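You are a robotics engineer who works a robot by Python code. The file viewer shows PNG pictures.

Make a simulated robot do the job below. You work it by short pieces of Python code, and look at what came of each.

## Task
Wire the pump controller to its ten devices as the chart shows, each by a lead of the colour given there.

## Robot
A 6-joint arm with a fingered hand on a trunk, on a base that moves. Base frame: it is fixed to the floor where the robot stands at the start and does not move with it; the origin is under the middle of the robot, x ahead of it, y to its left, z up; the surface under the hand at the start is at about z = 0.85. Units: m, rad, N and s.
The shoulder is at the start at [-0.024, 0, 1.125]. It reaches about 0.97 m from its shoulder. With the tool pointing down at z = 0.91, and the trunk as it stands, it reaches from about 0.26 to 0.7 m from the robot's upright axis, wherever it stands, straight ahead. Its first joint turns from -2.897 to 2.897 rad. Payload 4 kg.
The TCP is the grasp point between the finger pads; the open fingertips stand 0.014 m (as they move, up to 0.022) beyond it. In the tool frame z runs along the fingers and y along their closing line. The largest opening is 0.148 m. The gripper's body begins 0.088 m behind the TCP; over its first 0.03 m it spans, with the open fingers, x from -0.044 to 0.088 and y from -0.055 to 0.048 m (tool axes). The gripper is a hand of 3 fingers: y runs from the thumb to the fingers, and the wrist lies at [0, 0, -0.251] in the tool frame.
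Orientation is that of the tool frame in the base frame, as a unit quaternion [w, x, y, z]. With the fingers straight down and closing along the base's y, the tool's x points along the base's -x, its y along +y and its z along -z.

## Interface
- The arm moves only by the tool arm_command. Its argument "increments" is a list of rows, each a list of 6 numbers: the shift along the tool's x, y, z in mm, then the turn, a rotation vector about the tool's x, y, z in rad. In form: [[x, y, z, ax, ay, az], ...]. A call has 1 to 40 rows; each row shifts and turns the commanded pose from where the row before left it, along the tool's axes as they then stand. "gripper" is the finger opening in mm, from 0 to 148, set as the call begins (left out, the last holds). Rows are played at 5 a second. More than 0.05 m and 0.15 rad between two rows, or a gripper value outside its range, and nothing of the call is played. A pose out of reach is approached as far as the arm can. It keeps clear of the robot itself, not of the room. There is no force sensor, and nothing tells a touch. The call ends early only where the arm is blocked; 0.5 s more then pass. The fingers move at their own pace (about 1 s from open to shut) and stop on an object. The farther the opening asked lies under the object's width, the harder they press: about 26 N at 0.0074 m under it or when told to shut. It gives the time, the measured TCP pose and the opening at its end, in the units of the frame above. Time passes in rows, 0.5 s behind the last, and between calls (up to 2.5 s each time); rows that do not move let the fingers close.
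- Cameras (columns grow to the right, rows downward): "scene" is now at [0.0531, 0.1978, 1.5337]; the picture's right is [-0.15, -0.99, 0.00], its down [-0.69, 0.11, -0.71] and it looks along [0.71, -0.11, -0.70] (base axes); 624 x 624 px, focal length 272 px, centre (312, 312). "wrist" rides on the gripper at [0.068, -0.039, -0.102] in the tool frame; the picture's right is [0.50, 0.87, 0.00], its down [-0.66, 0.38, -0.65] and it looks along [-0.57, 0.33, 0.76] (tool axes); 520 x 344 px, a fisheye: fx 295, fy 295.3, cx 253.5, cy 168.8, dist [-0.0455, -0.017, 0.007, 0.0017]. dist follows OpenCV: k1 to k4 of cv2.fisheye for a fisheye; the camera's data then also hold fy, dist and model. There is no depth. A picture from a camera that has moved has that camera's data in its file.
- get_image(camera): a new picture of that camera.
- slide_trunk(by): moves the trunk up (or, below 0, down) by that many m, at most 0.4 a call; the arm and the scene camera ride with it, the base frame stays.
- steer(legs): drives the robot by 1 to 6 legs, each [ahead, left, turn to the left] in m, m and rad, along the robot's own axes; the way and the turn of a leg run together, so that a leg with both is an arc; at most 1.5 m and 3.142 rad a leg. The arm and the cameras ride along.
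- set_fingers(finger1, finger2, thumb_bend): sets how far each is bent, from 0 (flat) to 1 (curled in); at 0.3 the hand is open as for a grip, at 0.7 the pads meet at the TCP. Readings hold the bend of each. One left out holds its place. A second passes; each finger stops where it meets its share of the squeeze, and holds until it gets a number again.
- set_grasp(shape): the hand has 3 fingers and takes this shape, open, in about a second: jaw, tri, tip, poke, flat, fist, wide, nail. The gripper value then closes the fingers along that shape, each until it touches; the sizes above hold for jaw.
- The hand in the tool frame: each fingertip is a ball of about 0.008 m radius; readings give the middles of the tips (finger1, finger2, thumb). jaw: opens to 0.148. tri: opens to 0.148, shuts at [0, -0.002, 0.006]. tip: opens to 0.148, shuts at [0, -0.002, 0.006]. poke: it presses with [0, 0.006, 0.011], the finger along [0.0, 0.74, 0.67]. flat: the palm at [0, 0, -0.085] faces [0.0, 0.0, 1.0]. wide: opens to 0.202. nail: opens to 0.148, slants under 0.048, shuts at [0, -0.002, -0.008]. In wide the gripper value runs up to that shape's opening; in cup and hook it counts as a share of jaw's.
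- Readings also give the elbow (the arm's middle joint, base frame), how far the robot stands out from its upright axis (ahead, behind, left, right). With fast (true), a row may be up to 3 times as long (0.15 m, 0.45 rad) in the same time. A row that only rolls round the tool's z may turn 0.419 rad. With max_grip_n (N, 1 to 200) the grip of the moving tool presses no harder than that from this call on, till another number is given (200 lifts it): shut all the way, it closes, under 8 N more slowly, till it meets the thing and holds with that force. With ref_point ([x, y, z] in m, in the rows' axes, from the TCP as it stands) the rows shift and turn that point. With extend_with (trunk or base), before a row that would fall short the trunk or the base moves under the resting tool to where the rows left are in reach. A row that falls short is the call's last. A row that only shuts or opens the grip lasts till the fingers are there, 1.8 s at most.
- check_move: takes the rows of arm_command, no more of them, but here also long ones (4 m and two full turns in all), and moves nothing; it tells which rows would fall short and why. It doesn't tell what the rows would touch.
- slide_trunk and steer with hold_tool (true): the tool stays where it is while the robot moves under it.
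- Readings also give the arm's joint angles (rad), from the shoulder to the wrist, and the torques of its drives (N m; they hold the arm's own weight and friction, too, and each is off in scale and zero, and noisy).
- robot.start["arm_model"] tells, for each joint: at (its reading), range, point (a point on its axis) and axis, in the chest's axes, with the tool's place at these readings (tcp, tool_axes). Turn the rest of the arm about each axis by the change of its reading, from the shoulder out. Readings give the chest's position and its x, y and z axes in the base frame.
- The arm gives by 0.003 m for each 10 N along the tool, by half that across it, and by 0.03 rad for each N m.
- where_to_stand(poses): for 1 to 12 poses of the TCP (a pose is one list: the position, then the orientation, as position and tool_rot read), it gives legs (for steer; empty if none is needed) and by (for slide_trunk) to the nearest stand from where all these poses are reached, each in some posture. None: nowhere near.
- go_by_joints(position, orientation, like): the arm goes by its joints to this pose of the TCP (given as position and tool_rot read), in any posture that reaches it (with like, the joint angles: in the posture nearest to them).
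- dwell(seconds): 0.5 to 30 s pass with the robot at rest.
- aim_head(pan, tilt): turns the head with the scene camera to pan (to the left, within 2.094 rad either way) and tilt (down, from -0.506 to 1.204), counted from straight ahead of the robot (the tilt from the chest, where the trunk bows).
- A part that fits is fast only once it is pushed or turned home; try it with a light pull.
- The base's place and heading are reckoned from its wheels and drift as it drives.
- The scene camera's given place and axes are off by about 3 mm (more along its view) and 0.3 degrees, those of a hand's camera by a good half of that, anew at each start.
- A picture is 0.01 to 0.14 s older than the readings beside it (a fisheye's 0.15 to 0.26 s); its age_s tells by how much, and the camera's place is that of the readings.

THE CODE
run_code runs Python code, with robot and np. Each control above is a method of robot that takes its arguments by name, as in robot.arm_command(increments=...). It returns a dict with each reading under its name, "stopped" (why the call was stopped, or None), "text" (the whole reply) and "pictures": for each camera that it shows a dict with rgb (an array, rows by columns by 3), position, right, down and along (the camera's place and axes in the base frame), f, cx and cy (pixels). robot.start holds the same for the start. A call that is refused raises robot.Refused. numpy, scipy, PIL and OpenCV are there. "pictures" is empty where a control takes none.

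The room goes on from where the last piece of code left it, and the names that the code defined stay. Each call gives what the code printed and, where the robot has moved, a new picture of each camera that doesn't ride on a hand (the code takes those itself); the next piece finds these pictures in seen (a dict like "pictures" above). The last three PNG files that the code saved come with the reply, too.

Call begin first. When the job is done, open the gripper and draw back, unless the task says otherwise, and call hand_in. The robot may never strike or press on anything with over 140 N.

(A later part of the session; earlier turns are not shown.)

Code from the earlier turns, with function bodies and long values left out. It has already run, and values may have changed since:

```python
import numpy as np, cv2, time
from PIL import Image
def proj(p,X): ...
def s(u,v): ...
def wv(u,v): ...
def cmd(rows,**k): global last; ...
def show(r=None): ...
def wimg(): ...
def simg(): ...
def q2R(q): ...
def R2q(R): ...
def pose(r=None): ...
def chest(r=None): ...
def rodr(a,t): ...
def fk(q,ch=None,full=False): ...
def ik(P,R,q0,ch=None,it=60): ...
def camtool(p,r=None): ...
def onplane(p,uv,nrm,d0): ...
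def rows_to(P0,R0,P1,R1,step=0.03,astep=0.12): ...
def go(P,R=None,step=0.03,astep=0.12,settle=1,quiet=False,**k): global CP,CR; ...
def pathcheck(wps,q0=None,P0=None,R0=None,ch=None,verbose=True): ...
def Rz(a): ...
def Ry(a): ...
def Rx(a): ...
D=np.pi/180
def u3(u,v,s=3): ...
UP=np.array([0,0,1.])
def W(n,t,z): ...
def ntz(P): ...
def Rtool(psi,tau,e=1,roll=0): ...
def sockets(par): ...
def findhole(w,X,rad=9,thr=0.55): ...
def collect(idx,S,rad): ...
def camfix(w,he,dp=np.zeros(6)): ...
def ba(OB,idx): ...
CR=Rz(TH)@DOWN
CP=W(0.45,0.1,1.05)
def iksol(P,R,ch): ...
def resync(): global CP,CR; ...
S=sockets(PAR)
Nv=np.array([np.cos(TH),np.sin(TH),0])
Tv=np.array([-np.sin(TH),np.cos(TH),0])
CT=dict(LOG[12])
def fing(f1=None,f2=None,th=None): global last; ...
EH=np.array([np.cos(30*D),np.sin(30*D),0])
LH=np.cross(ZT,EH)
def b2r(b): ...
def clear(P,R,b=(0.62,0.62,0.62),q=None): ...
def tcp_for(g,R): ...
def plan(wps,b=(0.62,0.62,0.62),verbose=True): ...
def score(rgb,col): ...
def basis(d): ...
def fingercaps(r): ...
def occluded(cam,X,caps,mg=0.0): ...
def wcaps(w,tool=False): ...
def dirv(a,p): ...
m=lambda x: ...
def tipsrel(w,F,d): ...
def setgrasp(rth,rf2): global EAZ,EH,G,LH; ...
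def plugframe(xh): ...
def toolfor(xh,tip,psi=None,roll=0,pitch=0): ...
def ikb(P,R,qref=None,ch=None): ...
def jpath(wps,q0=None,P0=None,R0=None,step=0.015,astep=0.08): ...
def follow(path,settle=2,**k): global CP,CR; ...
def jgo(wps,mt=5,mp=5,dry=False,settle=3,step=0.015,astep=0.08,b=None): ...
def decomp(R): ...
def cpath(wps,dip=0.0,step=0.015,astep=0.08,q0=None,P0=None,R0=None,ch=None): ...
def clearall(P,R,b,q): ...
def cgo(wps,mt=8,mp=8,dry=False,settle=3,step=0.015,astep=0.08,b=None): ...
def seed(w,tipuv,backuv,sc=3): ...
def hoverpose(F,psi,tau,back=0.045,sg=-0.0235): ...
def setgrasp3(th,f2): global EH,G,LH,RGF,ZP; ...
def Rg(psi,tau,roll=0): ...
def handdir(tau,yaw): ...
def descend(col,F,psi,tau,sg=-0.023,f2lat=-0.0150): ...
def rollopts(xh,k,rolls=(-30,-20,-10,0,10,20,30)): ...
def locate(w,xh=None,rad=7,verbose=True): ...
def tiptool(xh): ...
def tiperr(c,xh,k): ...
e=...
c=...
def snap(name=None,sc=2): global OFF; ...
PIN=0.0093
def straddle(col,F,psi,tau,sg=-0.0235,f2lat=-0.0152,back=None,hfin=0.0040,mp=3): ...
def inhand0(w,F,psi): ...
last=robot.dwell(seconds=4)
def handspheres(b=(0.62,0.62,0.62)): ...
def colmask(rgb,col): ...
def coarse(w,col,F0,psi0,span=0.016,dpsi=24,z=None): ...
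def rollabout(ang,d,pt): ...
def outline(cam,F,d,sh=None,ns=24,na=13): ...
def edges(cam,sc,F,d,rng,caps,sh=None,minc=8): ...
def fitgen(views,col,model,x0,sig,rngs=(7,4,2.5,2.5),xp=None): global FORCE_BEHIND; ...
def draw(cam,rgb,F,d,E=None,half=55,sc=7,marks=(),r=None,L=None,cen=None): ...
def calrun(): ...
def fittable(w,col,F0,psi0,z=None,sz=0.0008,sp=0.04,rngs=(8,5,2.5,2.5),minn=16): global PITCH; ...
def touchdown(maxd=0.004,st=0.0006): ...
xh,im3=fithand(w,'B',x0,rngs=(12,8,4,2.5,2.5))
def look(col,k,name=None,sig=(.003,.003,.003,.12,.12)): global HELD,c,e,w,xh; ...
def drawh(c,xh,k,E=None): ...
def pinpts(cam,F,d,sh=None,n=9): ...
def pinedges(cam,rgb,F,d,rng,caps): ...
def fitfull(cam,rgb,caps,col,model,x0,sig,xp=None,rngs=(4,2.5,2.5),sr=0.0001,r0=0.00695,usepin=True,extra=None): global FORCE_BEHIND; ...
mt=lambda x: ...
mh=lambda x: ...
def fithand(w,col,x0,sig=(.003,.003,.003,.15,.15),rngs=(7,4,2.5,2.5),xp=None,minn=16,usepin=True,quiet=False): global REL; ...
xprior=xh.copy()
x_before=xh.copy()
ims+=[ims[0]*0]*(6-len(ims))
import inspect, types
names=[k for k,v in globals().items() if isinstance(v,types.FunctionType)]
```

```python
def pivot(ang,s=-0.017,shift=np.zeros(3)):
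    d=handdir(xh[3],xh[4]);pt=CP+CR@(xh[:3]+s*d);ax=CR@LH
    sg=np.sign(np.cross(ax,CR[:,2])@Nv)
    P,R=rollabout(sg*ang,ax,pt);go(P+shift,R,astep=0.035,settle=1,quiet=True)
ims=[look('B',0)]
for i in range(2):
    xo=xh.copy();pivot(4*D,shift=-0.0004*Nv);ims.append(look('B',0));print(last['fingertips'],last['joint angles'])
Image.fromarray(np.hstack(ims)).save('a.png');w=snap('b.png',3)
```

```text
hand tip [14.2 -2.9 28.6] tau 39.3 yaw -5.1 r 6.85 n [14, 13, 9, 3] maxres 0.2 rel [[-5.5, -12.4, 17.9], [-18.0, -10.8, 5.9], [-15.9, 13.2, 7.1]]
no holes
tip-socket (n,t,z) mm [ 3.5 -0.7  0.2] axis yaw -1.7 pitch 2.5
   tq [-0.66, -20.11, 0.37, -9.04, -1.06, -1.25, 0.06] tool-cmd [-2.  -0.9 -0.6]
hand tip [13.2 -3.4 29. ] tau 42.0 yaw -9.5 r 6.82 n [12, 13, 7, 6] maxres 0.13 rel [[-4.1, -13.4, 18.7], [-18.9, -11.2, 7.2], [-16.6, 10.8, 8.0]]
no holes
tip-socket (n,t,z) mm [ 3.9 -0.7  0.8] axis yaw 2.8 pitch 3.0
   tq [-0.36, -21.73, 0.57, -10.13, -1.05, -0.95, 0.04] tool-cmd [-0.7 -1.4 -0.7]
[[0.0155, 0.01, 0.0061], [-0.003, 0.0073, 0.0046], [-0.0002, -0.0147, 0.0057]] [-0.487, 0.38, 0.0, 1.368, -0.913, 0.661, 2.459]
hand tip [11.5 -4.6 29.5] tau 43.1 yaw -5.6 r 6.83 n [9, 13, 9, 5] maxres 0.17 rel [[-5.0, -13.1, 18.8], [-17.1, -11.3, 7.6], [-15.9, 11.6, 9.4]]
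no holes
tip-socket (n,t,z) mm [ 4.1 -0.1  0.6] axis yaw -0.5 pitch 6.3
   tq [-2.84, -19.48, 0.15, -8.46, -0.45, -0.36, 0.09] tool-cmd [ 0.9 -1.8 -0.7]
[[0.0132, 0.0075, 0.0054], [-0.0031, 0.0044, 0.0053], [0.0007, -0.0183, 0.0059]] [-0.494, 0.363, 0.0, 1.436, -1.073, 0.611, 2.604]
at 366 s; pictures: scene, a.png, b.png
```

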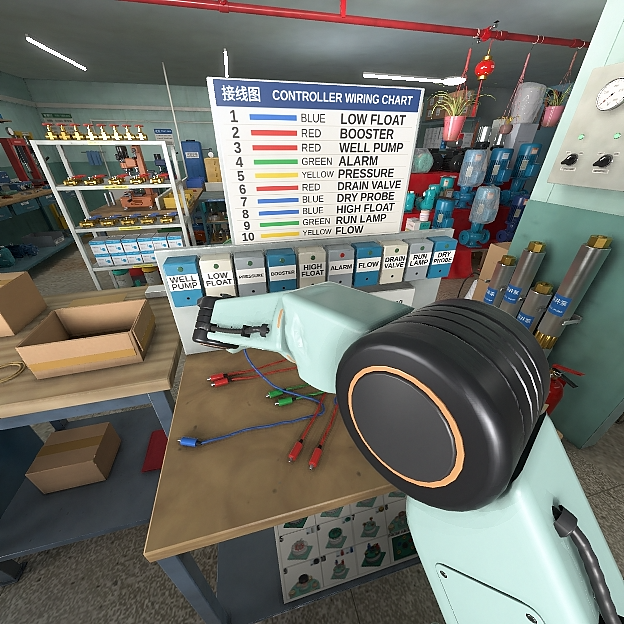

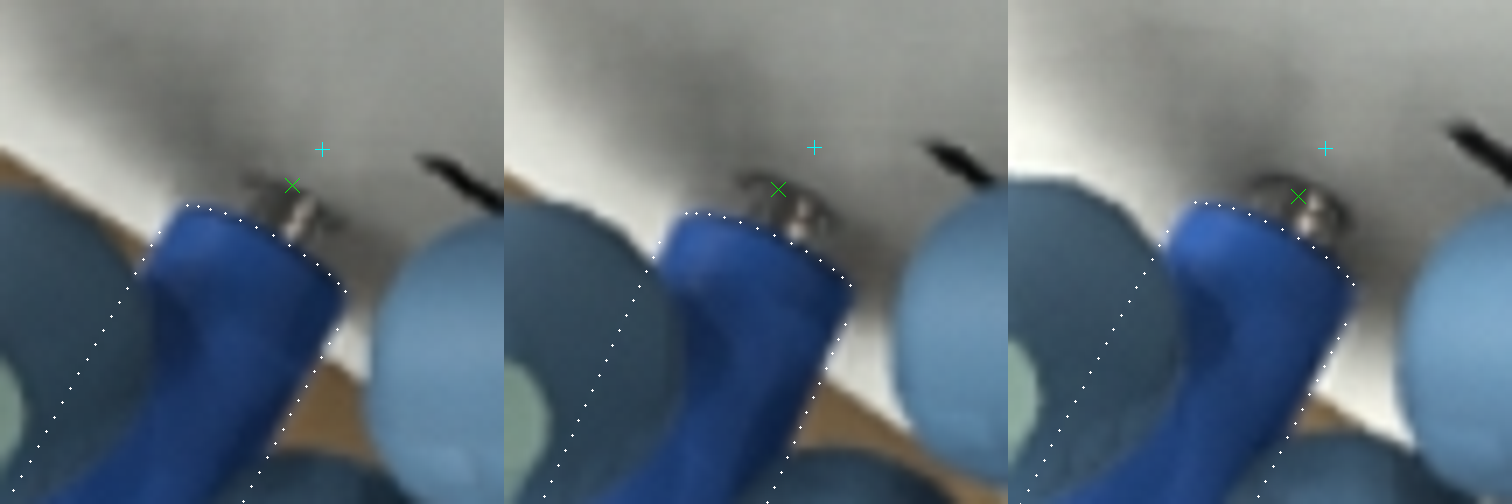

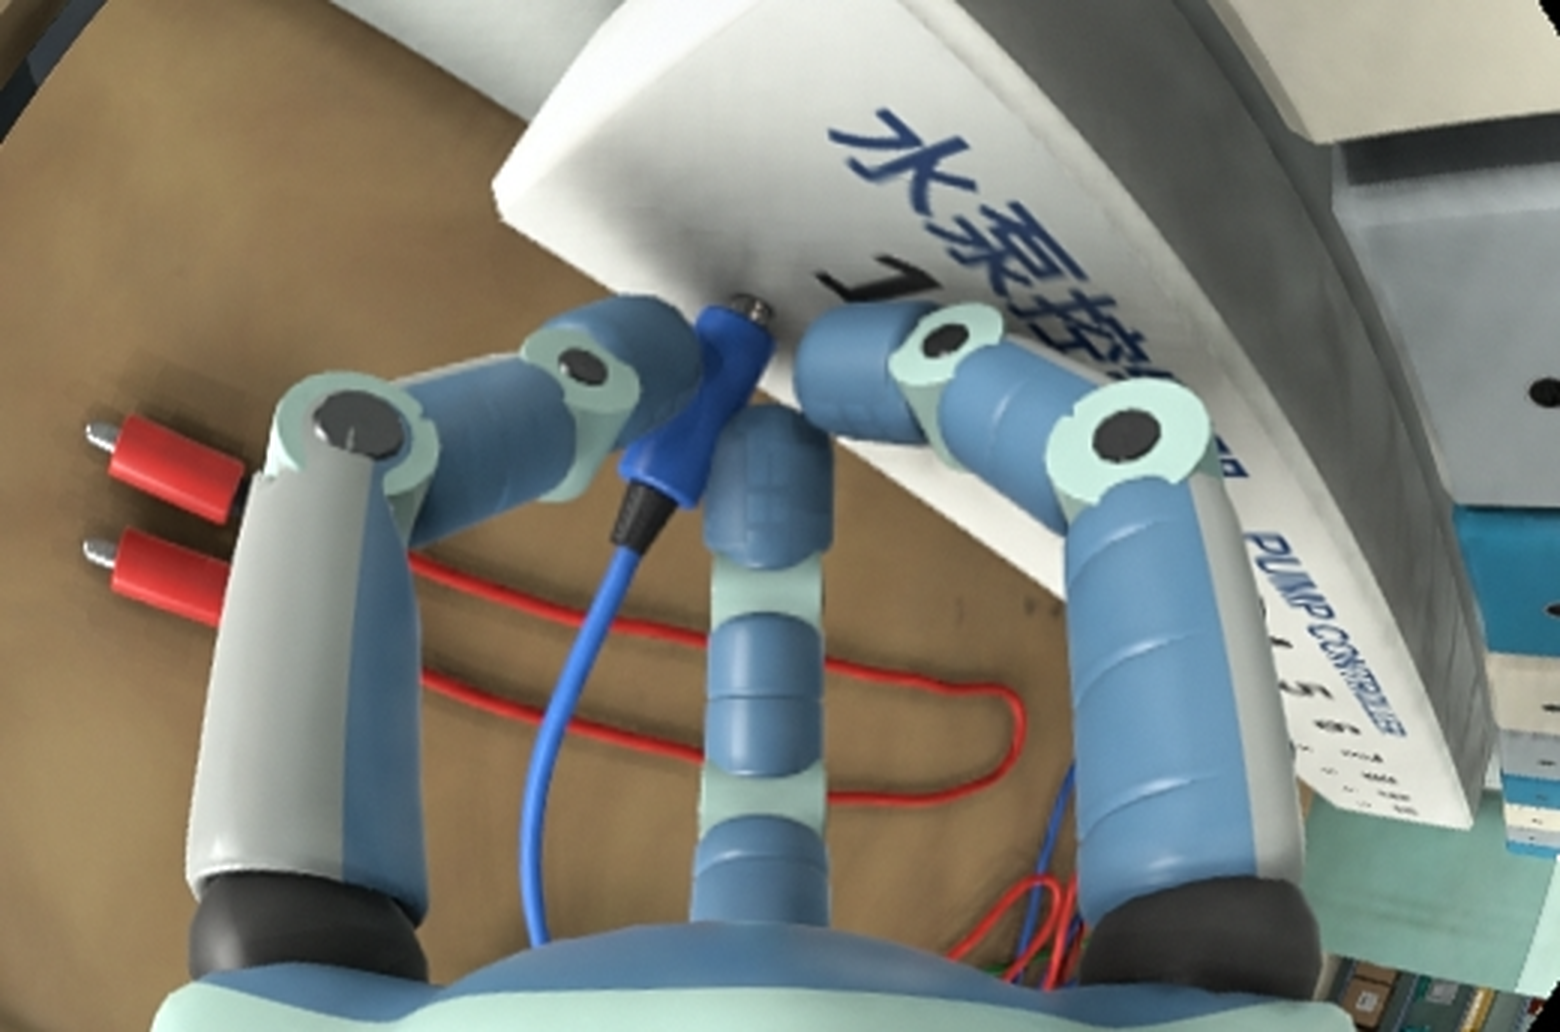

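```python
print(clear(c['P'],c['R'],last['bend']))
ims=[]
go(CP+0.0015*UP,settle=1,quiet=True);ims.append(look('B',0));print(last['fingertips'],clear(c['P'],c['R'],last['bend']))
for i in range(2):
    go(CP+0.0012*Nv,settle=1,quiet=True);ims.append(look('B',0));print(last['fingertips'],clear(c['P'],c['R'],last['bend']))
Image.fromarray(np.hstack(ims)).save('a.png');w=snap('b.png',3)
```

```text
(np.float64(78.5), 'dip', np.float64(2.7), 'dip')
hand tip [11.3 -4.2 29.7] tau 42.5 yaw -6.8 r 6.84 n [10, 13, 9, 5] maxres 0.15 rel [[-5.4, -13.1, 20.1], [-18.5, -11.4, 7.6], [-16.5, 10.3, 10.7]]
no holes
tip-socket (n,t,z) mm [ 4.2 -0.7  1.3] axis yaw 0.8 pitch 6.7
   tq [-2.36, -20.45, 0.38, -8.25, -0.3, -0.33, 0.03] tool-cmd [ 0.9 -1.9 -1.4]
[[0.0135, 0.0082, 0.0046], [-0.0045, 0.0054, 0.0049], [0.0004, -0.0161, 0.0048]] (np.float64(79.3), 'dip', np.float64(2.7), 'dip')
hand tip [10.5 -4.3 29.9] tau 41.4 yaw -7.5 r 6.89 n [8, 13, 9, 6] maxres 0.13 rel [[-4.5, -13.0, 21.0], [-17.9, -11.2, 8.7], [-15.3, 8.9, 11.6]]
no holes
tip-socket (n,t,z) mm [ 4.6 -0.2  1. ] axis yaw 1.7 pitch 7.6
   tq [-1.82, -20.48, 0.6, -8.9, -0.48, -0.63, 0.04] tool-cmd [ 0.6 -1.4 -0.9]
[[0.0135, 0.0082, 0.0046], [-0.0045, 0.0054, 0.0049], [0.0003, -0.0145, 0.0051]] (np.float64(79.8), 'dip', np.float64(1.8), 'dip')
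hand tip [10.3 -4.8 29.5] tau 41.8 yaw -7.9 r 6.90 n [7, 13, 9, 5] maxres 0.07 rel [[-4.4, -13.5, 20.8], [-17.7, -11.5, 8.4], [-15.4, 8.0, 10.7]]
no holes
tip-socket (n,t,z) mm [5.4 0.3 1.3] axis yaw 2.1 pitch 7.1
   tq [-2.45, -19.33, 0.32, -8.19, -0.3, -0.55, 0.02] tool-cmd [ 0.6 -1.5 -0.6]
[[0.0135, 0.0082, 0.0046], [-0.0045, 0.0054, 0.0049], [-0.0004, -0.0139, 0.0052]] (np.float64(80.2), 'dip', np.float64(0.6), 'dip')
at 368 s; pictures: scene, a.png, b.png
```

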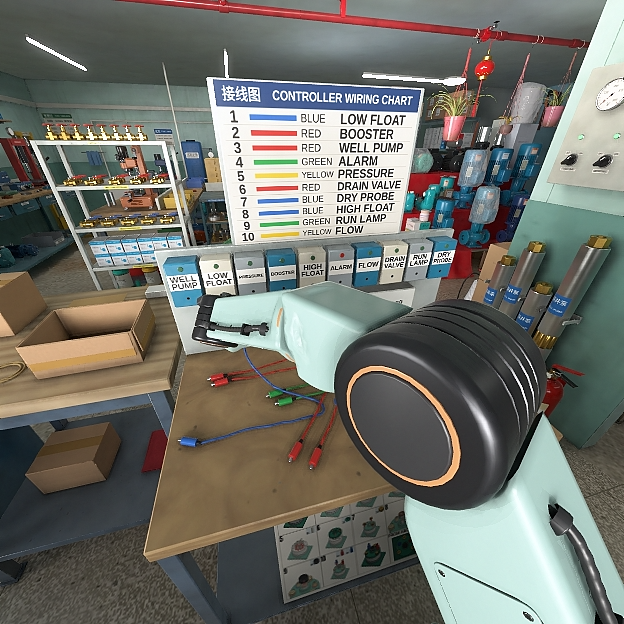

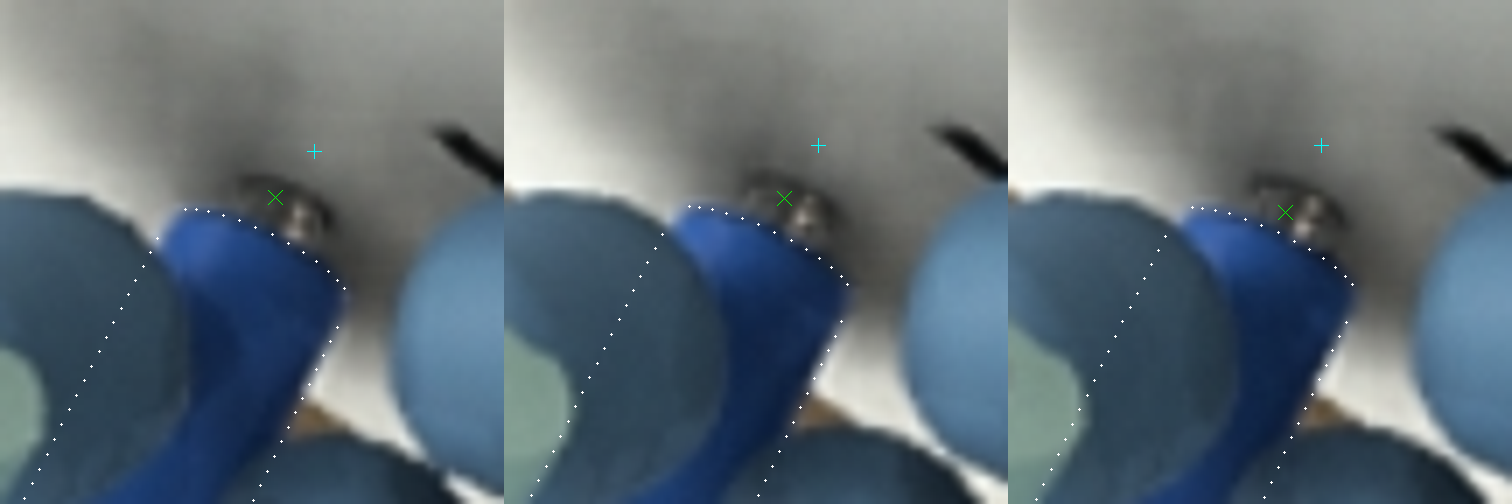

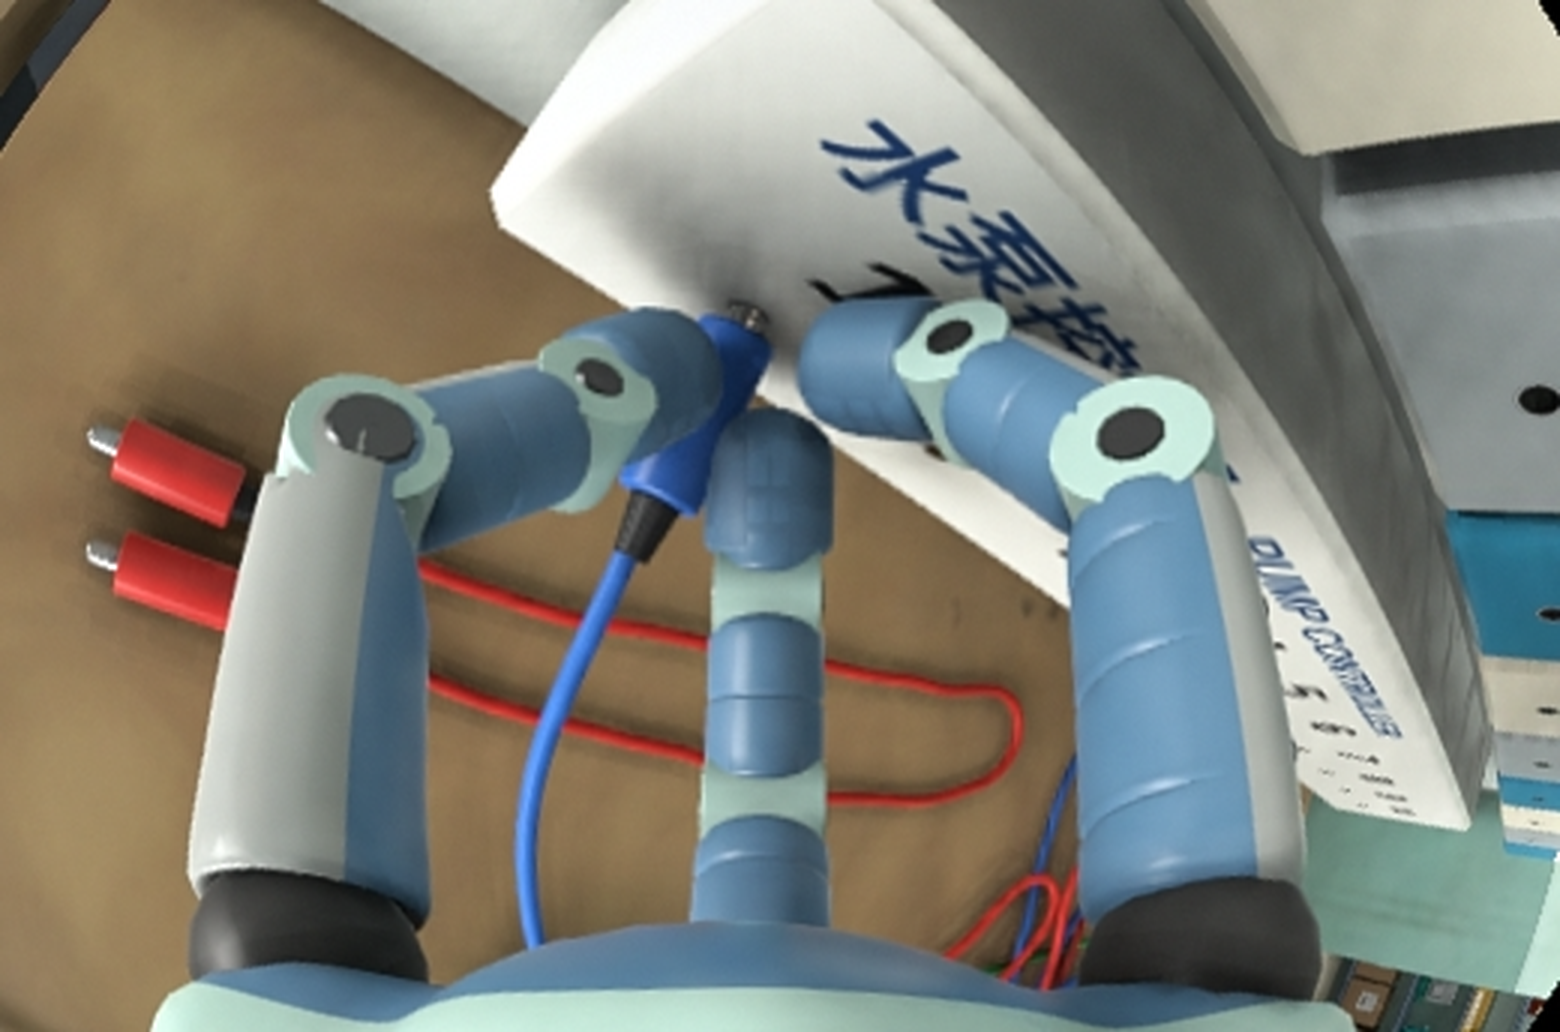

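```python
fing(None,None,0.58)
ims=[look('B',0)]
d_=CR@handdir(xh[3],xh[4]);lat_=np.cross(UP,d_)
Fw=c['P']+c['R']@xh[:3]
go(CP+0.008*UP-0.003*Tv-0.003*Nv,step=0.003,settle=2,quiet=True)
w=snap('b.png',3)
```

```text
bend [0.65, 0.71, 0.58] gap 0.0247 tips [[15.4, 9.1, 4.9], [-4.1, 5.7, 5.2], [-0.4, -27.7, 5.7]] 
hand tip [ 9.3 -3.7 29. ] tau 41.6 yaw -6.2 r 6.78 n [29, 13, 9, 6] maxres 0.15 rel [[-1.3, -13.4, 22.2], [-15.8, -11.3, 8.8], [-15.4, 22.3, 10.5]]
no holes
tip-socket (n,t,z) mm [ 4.4 -1.1  0.9] axis yaw 0.4 pitch 7.6
   tq [-1.7, -20.64, 0.14, -9.0, -0.68, -0.51, 0.0] tool-cmd [ 0.6 -1.5 -0.8]
at 370 s; pictures: scene, b.png
```

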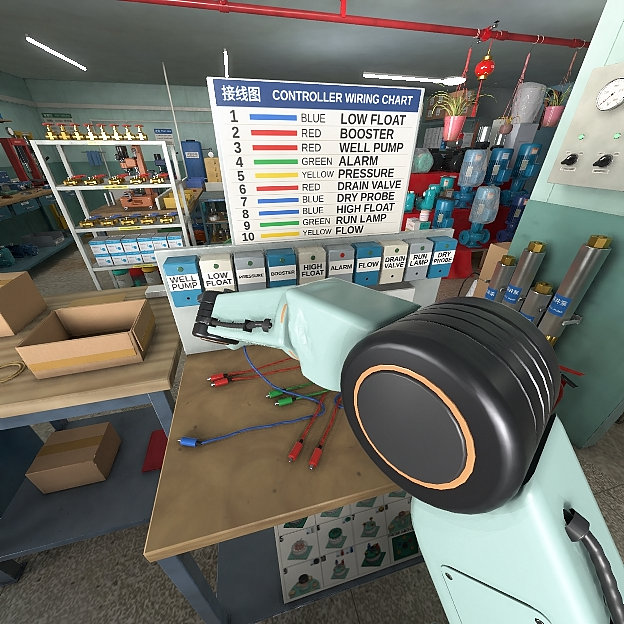

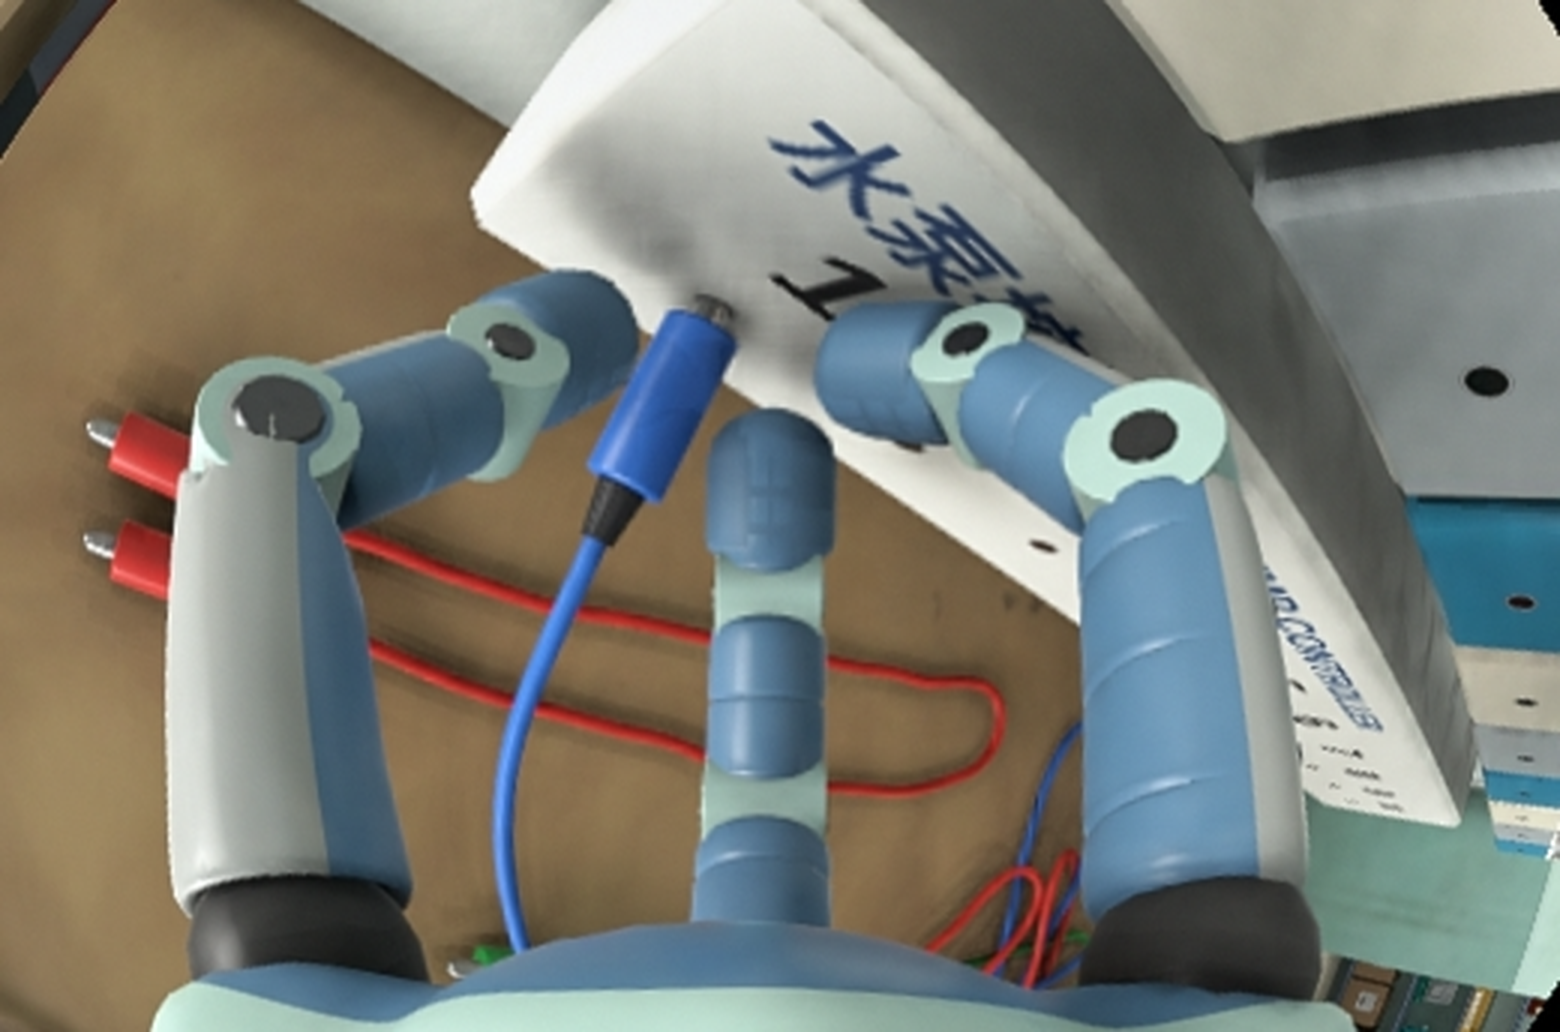

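```python
def refit(col,k,Fw=None,dw=None,name=None):
    "fit a plug that sits in socket k; returns world F,d in the commanded frame"
    global xh,xprior,w,c,e
    w=snap(name,3)
    Fw=S[k]-0.003*Nv if Fw is None else Fw;dw=Nv if dw is None else dw
    Fh=w['R'].T@(Fw-w['P']);dh=w['R'].T@dw;x0=np.array([*Fh,np.arctan2(dh@ZP,dh@EH),np.arcsin(dh@LH)])
    xh,im=fithand(w,col,x0,sig=(.004,.004,.004,.15,.15),xp=x0,rngs=(8,5,2.5,2.5))
    c,ks=locate(w,xh);e=tiperr(c,xh,k)
    return w['P']+w['R']@xh[:3],w['R']@handdir(xh[3],xh[4]),drawh(c,xh,k)
Fw,dw,im=refit('B',0,Fw,d_)
Image.fromarray(im).save('a.png')
def Rins(tau,roll):
    x=np.array([0,0,0,tau,0.]);return toolfor(x,np.zeros(3),roll=roll)[1]
for tau in(50,55,60):
  for roll in(-10,-20):
    R=Rins(tau*D,roll*D);f2=np.array(last['fingertips'][1]);lat=-R@LH
    P=Fw-0.024*dw-0.014*lat-R@f2
    q,er=ikb(P,R);print(tau,roll,np.round(q,2),er,clear(P+0.005*Nv,R,last['bend']))
```

```text
hand tip [ 5.3 -8.3 35.4] tau 42.3 yaw -6.3 r 6.86 n [48, 13, 9, 6] maxres 0.18 rel [[-2.8, -18.7, 29.7], [-16.7, -15.9, 16.1], [-16.8, 19.5, 19.1]]
holes [12, 13, 14] shift [0.1 0.4 0.4] res 0.09
tip-socket (n,t,z) mm [4.2 0.  0.8] axis yaw 0.3 pitch 6.9
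50 -10 [-0.45  0.32  0.    1.52 -1.03  0.46  2.48] 1.1364953901985111e-05 (np.float64(70.4), 'dip', np.float64(1.7), 'dip')
50 -20 [-0.5   0.36  0.    1.47 -1.12  0.61  2.44] 6.239681905896956e-08 (np.float64(72.3), 'dip', np.float64(1.7), 'dip')
55 -10 [-0.45  0.3   0.    1.6  -1.35  0.41  2.79] 7.671465731091715e-08 (np.float64(68.8), 'dip', np.float64(4.4), 'tip')
55 -20 [-0.5   0.34  0.    1.55 -1.35  0.55  2.66] 2.681724115849159e-08 (np.float64(70.6), 'dip', np.float64(4.4), 'tip')
60 -10 [-0.45  0.3   0.    1.67 -1.73  0.4   3.  ] 0.037845757556240076 (np.float64(67.3), 'dip', np.float64(5.8), 'tip')
60 -20 [-0.49  0.32  0.    1.63 -1.63  0.53  2.92] 1.5447331534391428e-08 (np.float64(68.8), 'dip', np.float64(5.8), 'tip')
at 370 s; pictures: a.png
```

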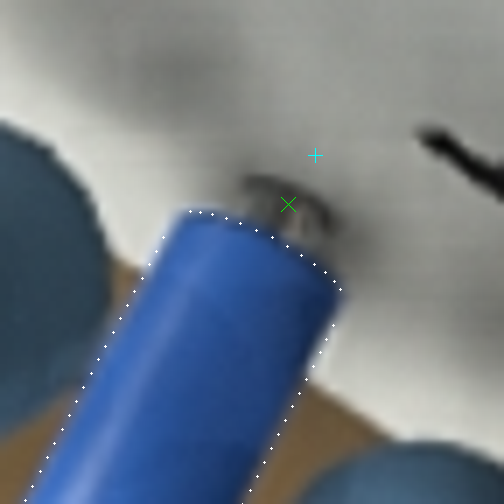

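```python
def relpose(Fw,dw,R,s,lat,up):
    f2=np.array(last['fingertips'][1]);l=-R@LH;l=l-(l@dw)*dw;l/=np.linalg.norm(l);u=np.cross(dw,l)
    return Fw+s*dw+lat*l+up*u-R@f2
ROLL=-15*D;R=Rins(53*D,ROLL)
off=CP-w['P']
P1=relpose(Fw,dw,R,-0.024,-0.016,0.016)+off
go(P1,R,step=0.004,astep=0.03,settle=1)
Fw,dw,im=refit('B',0,Fw,dw);off=CP-w['P']
go(relpose(Fw,dw,R,-0.024,-0.016,0.006)+off,R,step=0.004,settle=1)
Fw,dw,im=refit('B',0,Fw,dw);off=CP-w['P']
go(relpose(Fw,dw,R,-0.024,-0.0148,0.000)+off,R,step=0.003,settle=1)
Fw,dw,im=refit('B',0,Fw,dw,'b.png');Image.fromarray(im).save('a.png');print(clear(c['P'],c['R'],last['bend']))
```

```text
at [0.6306 0.4303 0.9539] err mm [ 2.3 -1.  -1.5] rot mrad [-6.3  4.5 -5.6] j [-0.483, 0.309, 0.0, 1.522, -1.159, 0.531, 2.534]
hand tip [ 9.5 -4.4 41.2] tau 46.3 yaw 0.3 r 6.85 n [48, 13, 9, 6] maxres 0.13 rel [[-10.6, -16.7, 27.8], [-23.5, -16.3, 15.2], [-27.6, 21.8, 17.0]]
holes [12, 13, 14] shift [-2.2  1.7 -0.9] res 1.3
tip-socket (n,t,z) mm [ 1.6  1.7 -0.2] axis yaw 1.2 pitch 6.2
at [0.6301 0.4263 0.9464] err mm [ 0.9 -2.9  0.1] rot mrad [-4.6  4.9 -4.7] j [-0.476, 0.312, 0.0, 1.541, -1.194, 0.517, 2.574]
hand tip [15.9 -4.2 37.9] tau 46.3 yaw 0.9 r 6.83 n [43, 13, 9, 6] maxres 0.1 rel [[-12.4, -17.3, 20.8], [-25.3, -17.1, 8.3], [-29.8, 21.0, 10.0]]
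holes [12, 13, 14] shift [-0.   1.3  0.7] res 0.19
tip-socket (n,t,z) mm [ 4.4 -0.1  0.2] axis yaw 0.5 pitch 6.2
at [0.6334 0.427  0.9367] err mm [ 2.1 -2.6 -1.2] rot mrad [-5.9  6.8 -3.1] j [-0.473, 0.328, 0.0, 1.543, -1.218, 0.508, 2.602]
hand tip [21.5 -1.5 31. ] tau 47.1 yaw 1.2 r 6.80 n [44, 13, 9, 6] maxres 0.03 rel [[-11.8, -14.7, 11.6], [-24.5, -14.5, -1.1], [-29.2, 23.5, 0.6]]
holes [14] shift [-0.8 -0.2  1. ] res 0.04
tip-socket (n,t,z) mm [ 4.5 -1.2 -0. ] axis yaw 0.1 pitch 5.7
(np.float64(71.1), 'dip', np.float64(8.7), 'dip')
at 374 s; pictures: scene, b.png, a.png
```

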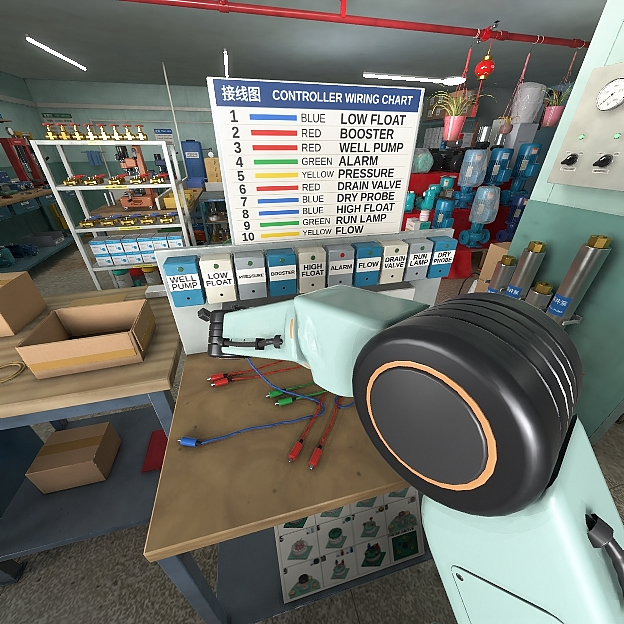

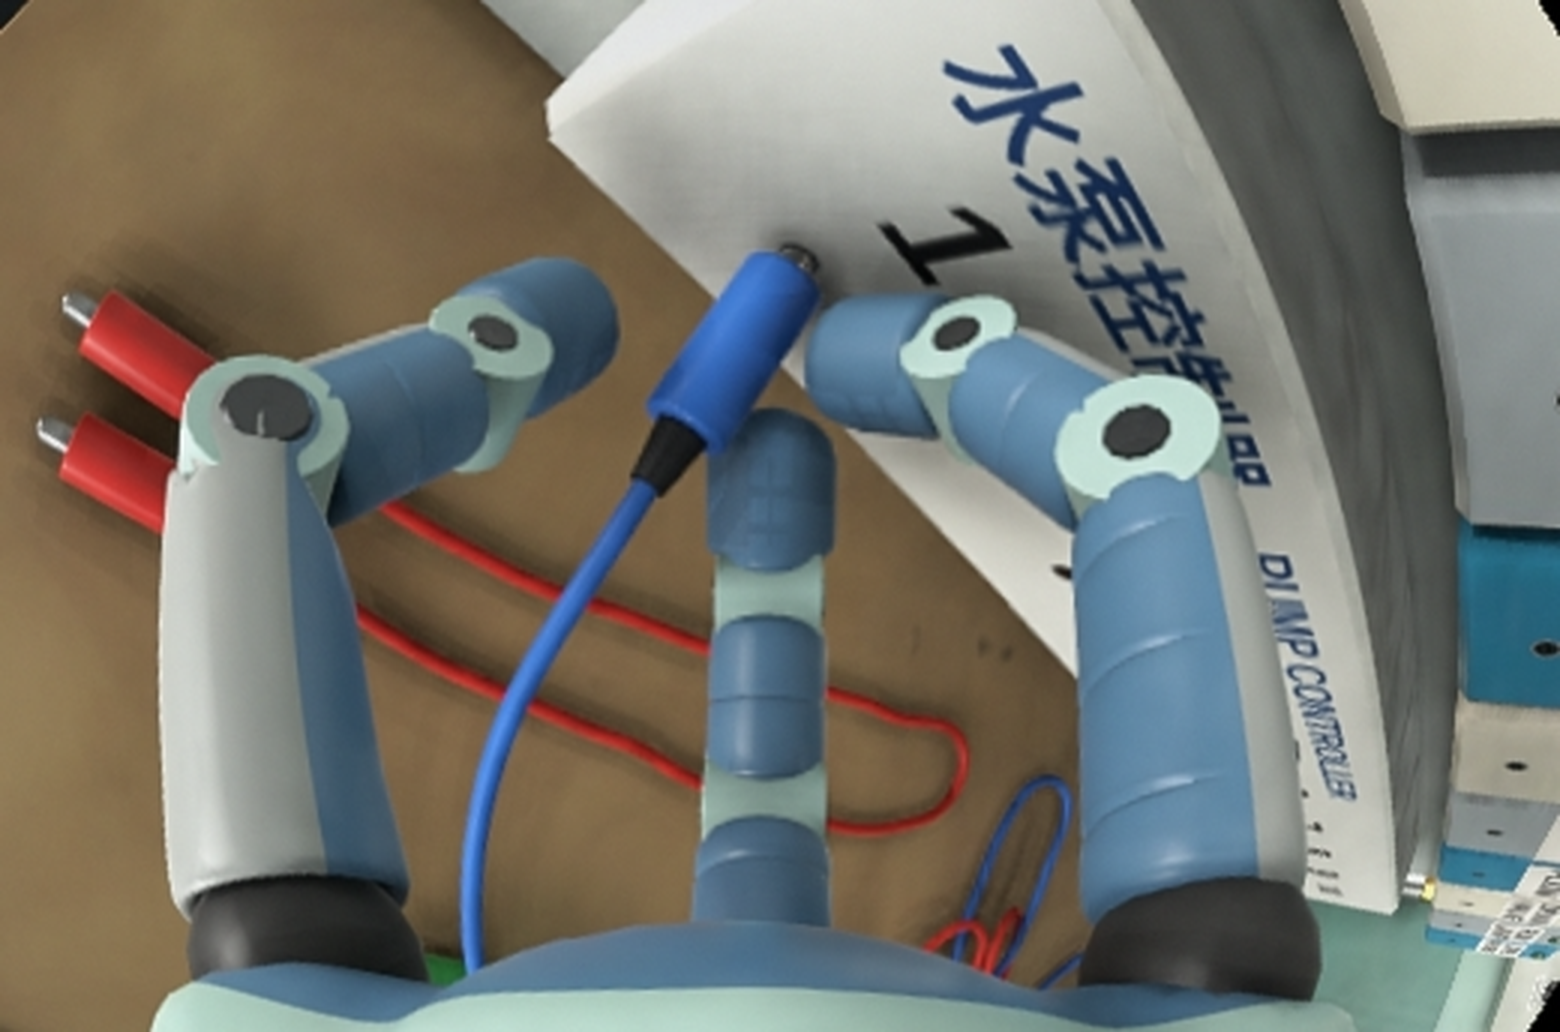

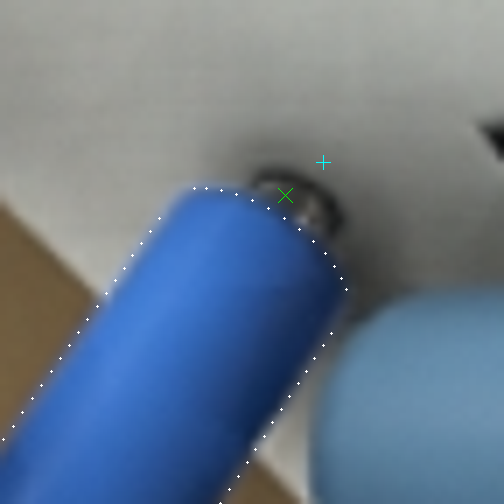

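```python
go(CP+0.002*Nv+0.0008*Tv,settle=0,quiet=True)
fing(None,None,0.66);xprior=xh.copy()
ims=[look('B',0)]
go(CP+0.0015*UP,settle=1,quiet=True);ims.append(look('B',0));print(last['fingertips'],clear(c['P'],c['R'],last['bend']))
for i in range(2):
    go(CP+0.0012*Nv,settle=1,quiet=True);ims.append(look('B',0));print(last['fingertips'],clear(c['P'],c['R'],last['bend']))
Image.fromarray(np.hstack(ims)).save('a.png');w=snap('b.png',3)
```

```text
bend [0.65, 0.69, 0.67] gap 0.0133 tips [[13.8, 8.9, 5.9], [-4.9, 9.5, 5.6], [0.3, -15.0, 6.9]] 
hand tip [20.6  0.5 29.7] tau 46.0 yaw -5.9 r 6.87 n [21, 11, 9] maxres 0.06 rel [[-11.8, -9.9, 11.8], [-24.8, -12.0, -1.6], [-22.4, 12.9, 0.7]]
holes [14] shift [0.1 0.  0.4] res 0.02
tip-socket (n,t,z) mm [ 4.5 -0.8  0.2] axis yaw 7.4 pitch 4.8
   tq [-0.46, -20.97, 0.39, -8.41, -0.57, 0.32, 0.02] tool-cmd [-0.2 -0.7 -0.8]
hand tip [19.4 -0.3 29.2] tau 51.2 yaw -10.6 r 6.86 n [18, 12, 9, 6] maxres 0.15 rel [[-12.4, -8.7, 10.5], [-24.1, -10.3, -4.1], [-21.9, 12.3, -0.5]]
holes [14] shift [ 0.3  0.1 -0.3] res 0.02
tip-socket (n,t,z) mm [ 4.2 -0.4  0.1] axis yaw 10.4 pitch -1.5
   tq [0.18, -20.61, 0.34, -8.67, -0.51, 0.56, 0.08] tool-cmd [ 0.6 -0.5 -1.6]
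[[0.0138, 0.0089, 0.0059], [-0.0049, 0.0099, 0.0058], [0.0, -0.0126, 0.0047]] (np.float64(70.0), 'dip', np.float64(6.5), 'dip')
hand tip [19.3 -0.4 29. ] tau 52.0 yaw -10.5 r 6.84 n [19, 12, 9, 6] maxres 0.13 rel [[-12.3, -8.8, 10.2], [-23.3, -10.3, -6.7], [-21.9, 13.3, -0.6]]
holes [14] shift [0.2 0.1 0.2] res 0.01
tip-socket (n,t,z) mm [ 3.8 -0.2  0.2] axis yaw 10.2 pitch -2.2
   tq [0.68, -21.14, 0.29, -8.73, -0.69, 0.47, 0.09] tool-cmd [-0.6 -0.4 -1.5]
[[0.0138, 0.0089, 0.0059], [-0.0063, 0.0096, 0.0076], [0.0002, -0.0137, 0.0043]] (np.float64(70.1), 'dip', np.float64(6.6), 'dip')
hand tip [18.8 -0.8 28.6] tau 52.3 yaw -11.6 r 6.81 n [19, 12, 9, 6] maxres 0.1 rel [[-12.0, -8.8, 10.3], [-22.9, -10.1, -6.6], [-21.1, 13.5, -0.6]]
holes [14] shift [ 0.8  0.2 -0.5] res 0.04
tip-socket (n,t,z) mm [ 4.3  0.2 -0.2] axis yaw 11.2 pitch -2.4
   tq [0.54, -21.62, 0.36, -9.19, -0.72, 0.5, -0.04] tool-cmd [-0.8 -0.3 -1.8]
[[0.0138, 0.0089, 0.0059], [-0.0063, 0.0096, 0.0076], [0.0002, -0.0137, 0.0043]] (np.float64(69.2), 'dip', np.float64(5.7), 'dip')
at 378 s; pictures: scene, b.png
```

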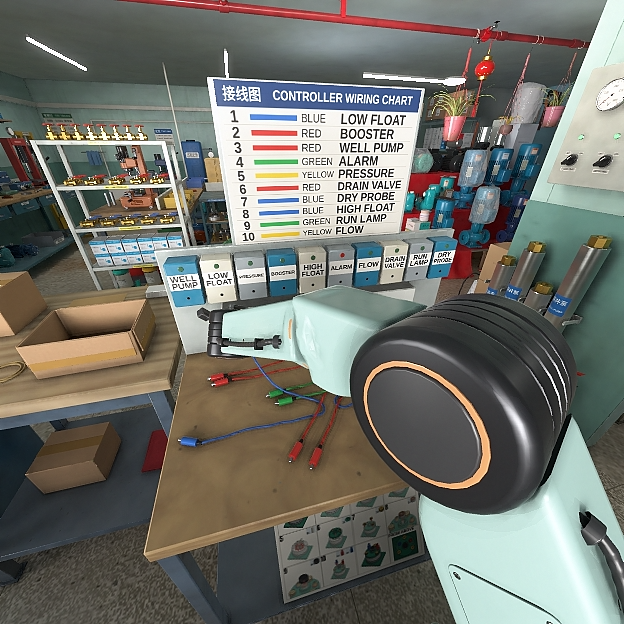

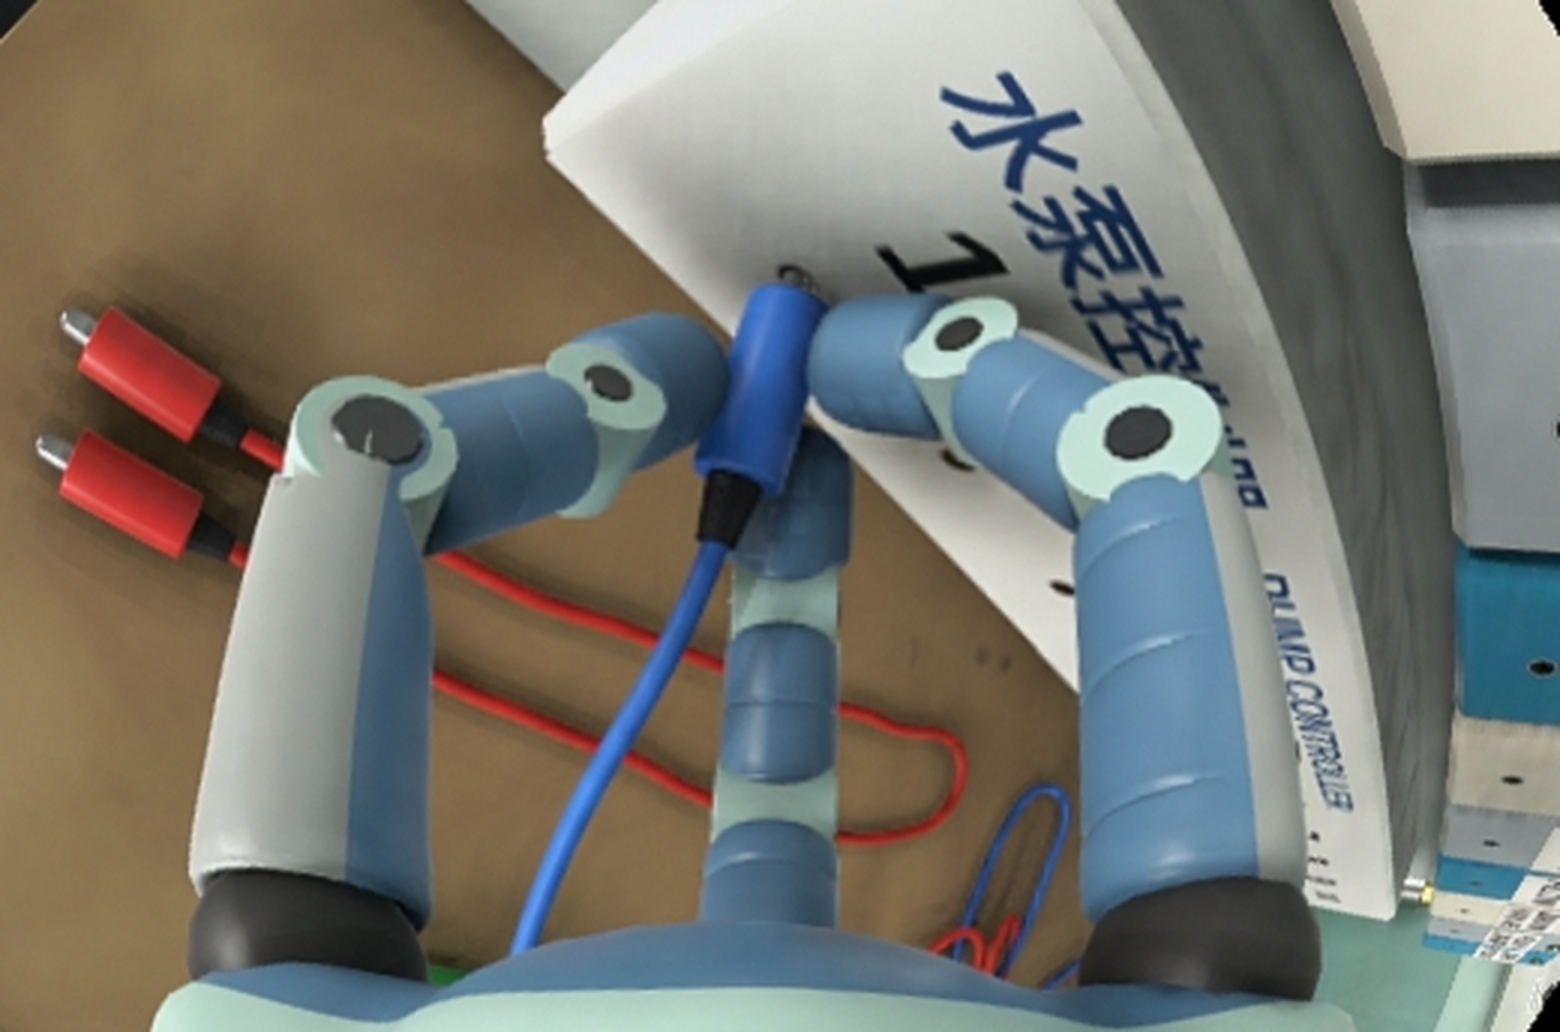

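```python
def straighten(k,frac=1.0,adv=0.0):
    d=c['R']@handdir(xh[3],xh[4]);ax=np.cross(d,Nv);ang=np.arcsin(np.linalg.norm(ax));ax/=np.linalg.norm(ax)
    P,R=rollabout(ang*frac,ax,S[k]+0.002*Nv+(CP-c['P']));go(P+adv*Nv,R,step=0.003,astep=0.03,settle=1,quiet=True)
ims=[]
straighten(0,0.7,-0.0005);xprior=xh.copy();ims.append(look('B',0));print(last['fingertips'],clear(c['P'],c['R'],last['bend']))
straighten(0,0.9);ims.append(look('B',0));print(last['fingertips'],clear(c['P'],c['R'],last['bend']))
for i in range(1):
    go(CP+0.0012*Nv,settle=1,quiet=True);ims.append(look('B',0));print(last['fingertips'],clear(c['P'],c['R'],last['bend']))
Image.fromarray(np.hstack(ims)).save('a.png');w=snap('b.png',3)
```

```text
hand tip [16.8 -1.9 27.7] tau 54.8 yaw -8.3 r 6.87 n [35, 11, 9, 5] maxres 0.12 rel [[-9.2, -9.3, 11.4], [-22.1, -10.5, -7.2], [-18.2, 16.2, -2.5]]
holes [14] shift [0.2 0.1 0.2] res 0.01
tip-socket (n,t,z) mm [ 3.8 -0.7 -0.3] axis yaw -0.5 pitch -2.2
   tq [-2.66, -19.45, 0.36, -8.35, -0.55, -0.21, 0.05] tool-cmd [ 1.3 -1.6 -0.8]
[[0.0149, 0.0073, 0.006], [-0.0077, 0.007, 0.006], [0.0001, -0.0192, 0.0065]] (np.float64(69.4), 'dip', np.float64(6.2), 'tip')
hand tip [17.5 -1.  26.5] tau 60.7 yaw -10.4 r 6.80 n [25, 12, 9, 6] maxres 0.26 rel [[-8.9, -9.5, 9.0], [-20.4, -8.4, -9.6], [-17.3, 12.5, -5.9]]
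holes [14] shift [0.5 0.2 0.4] res 0.02
tip-socket (n,t,z) mm [ 2.7 -0.5  0.5] axis yaw 0.5 pitch -6.6
   tq [-2.65, -20.49, 0.39, -7.67, -0.36, 0.03, 0.03] tool-cmd [ 0.6 -0.9 -1.4]
[[0.0159, 0.0093, 0.0067], [-0.0058, 0.0069, 0.0056], [0.0002, -0.0137, 0.0057]] (np.float64(67.8), 'dip', np.float64(6.3), 'tip')
hand tip [17.5 -1.1 27. ] tau 60.3 yaw -10.4 r 6.83 n [25, 12, 9, 6] maxres 0.15 rel [[-9.2, -9.6, 9.4], [-20.8, -8.5, -9.1], [-17.6, 12.4, -5.4]]
holes [14] shift [0.2 0.1 0.4] res 0.02
tip-socket (n,t,z) mm [ 3.  -1.3  0.2] axis yaw 0.7 pitch -6.3
   tq [-2.12, -20.47, 0.37, -7.98, -0.69, 0.0, 0.09] tool-cmd [-0.6 -1.7 -1.3]
[[0.0159, 0.0093, 0.0067], [-0.0058, 0.0069, 0.0056], [0.0002, -0.0137, 0.0057]] (np.float64(67.9), 'dip', np.float64(6.3), 'tip')
at 381 s; pictures: scene, a.png, b.png
```

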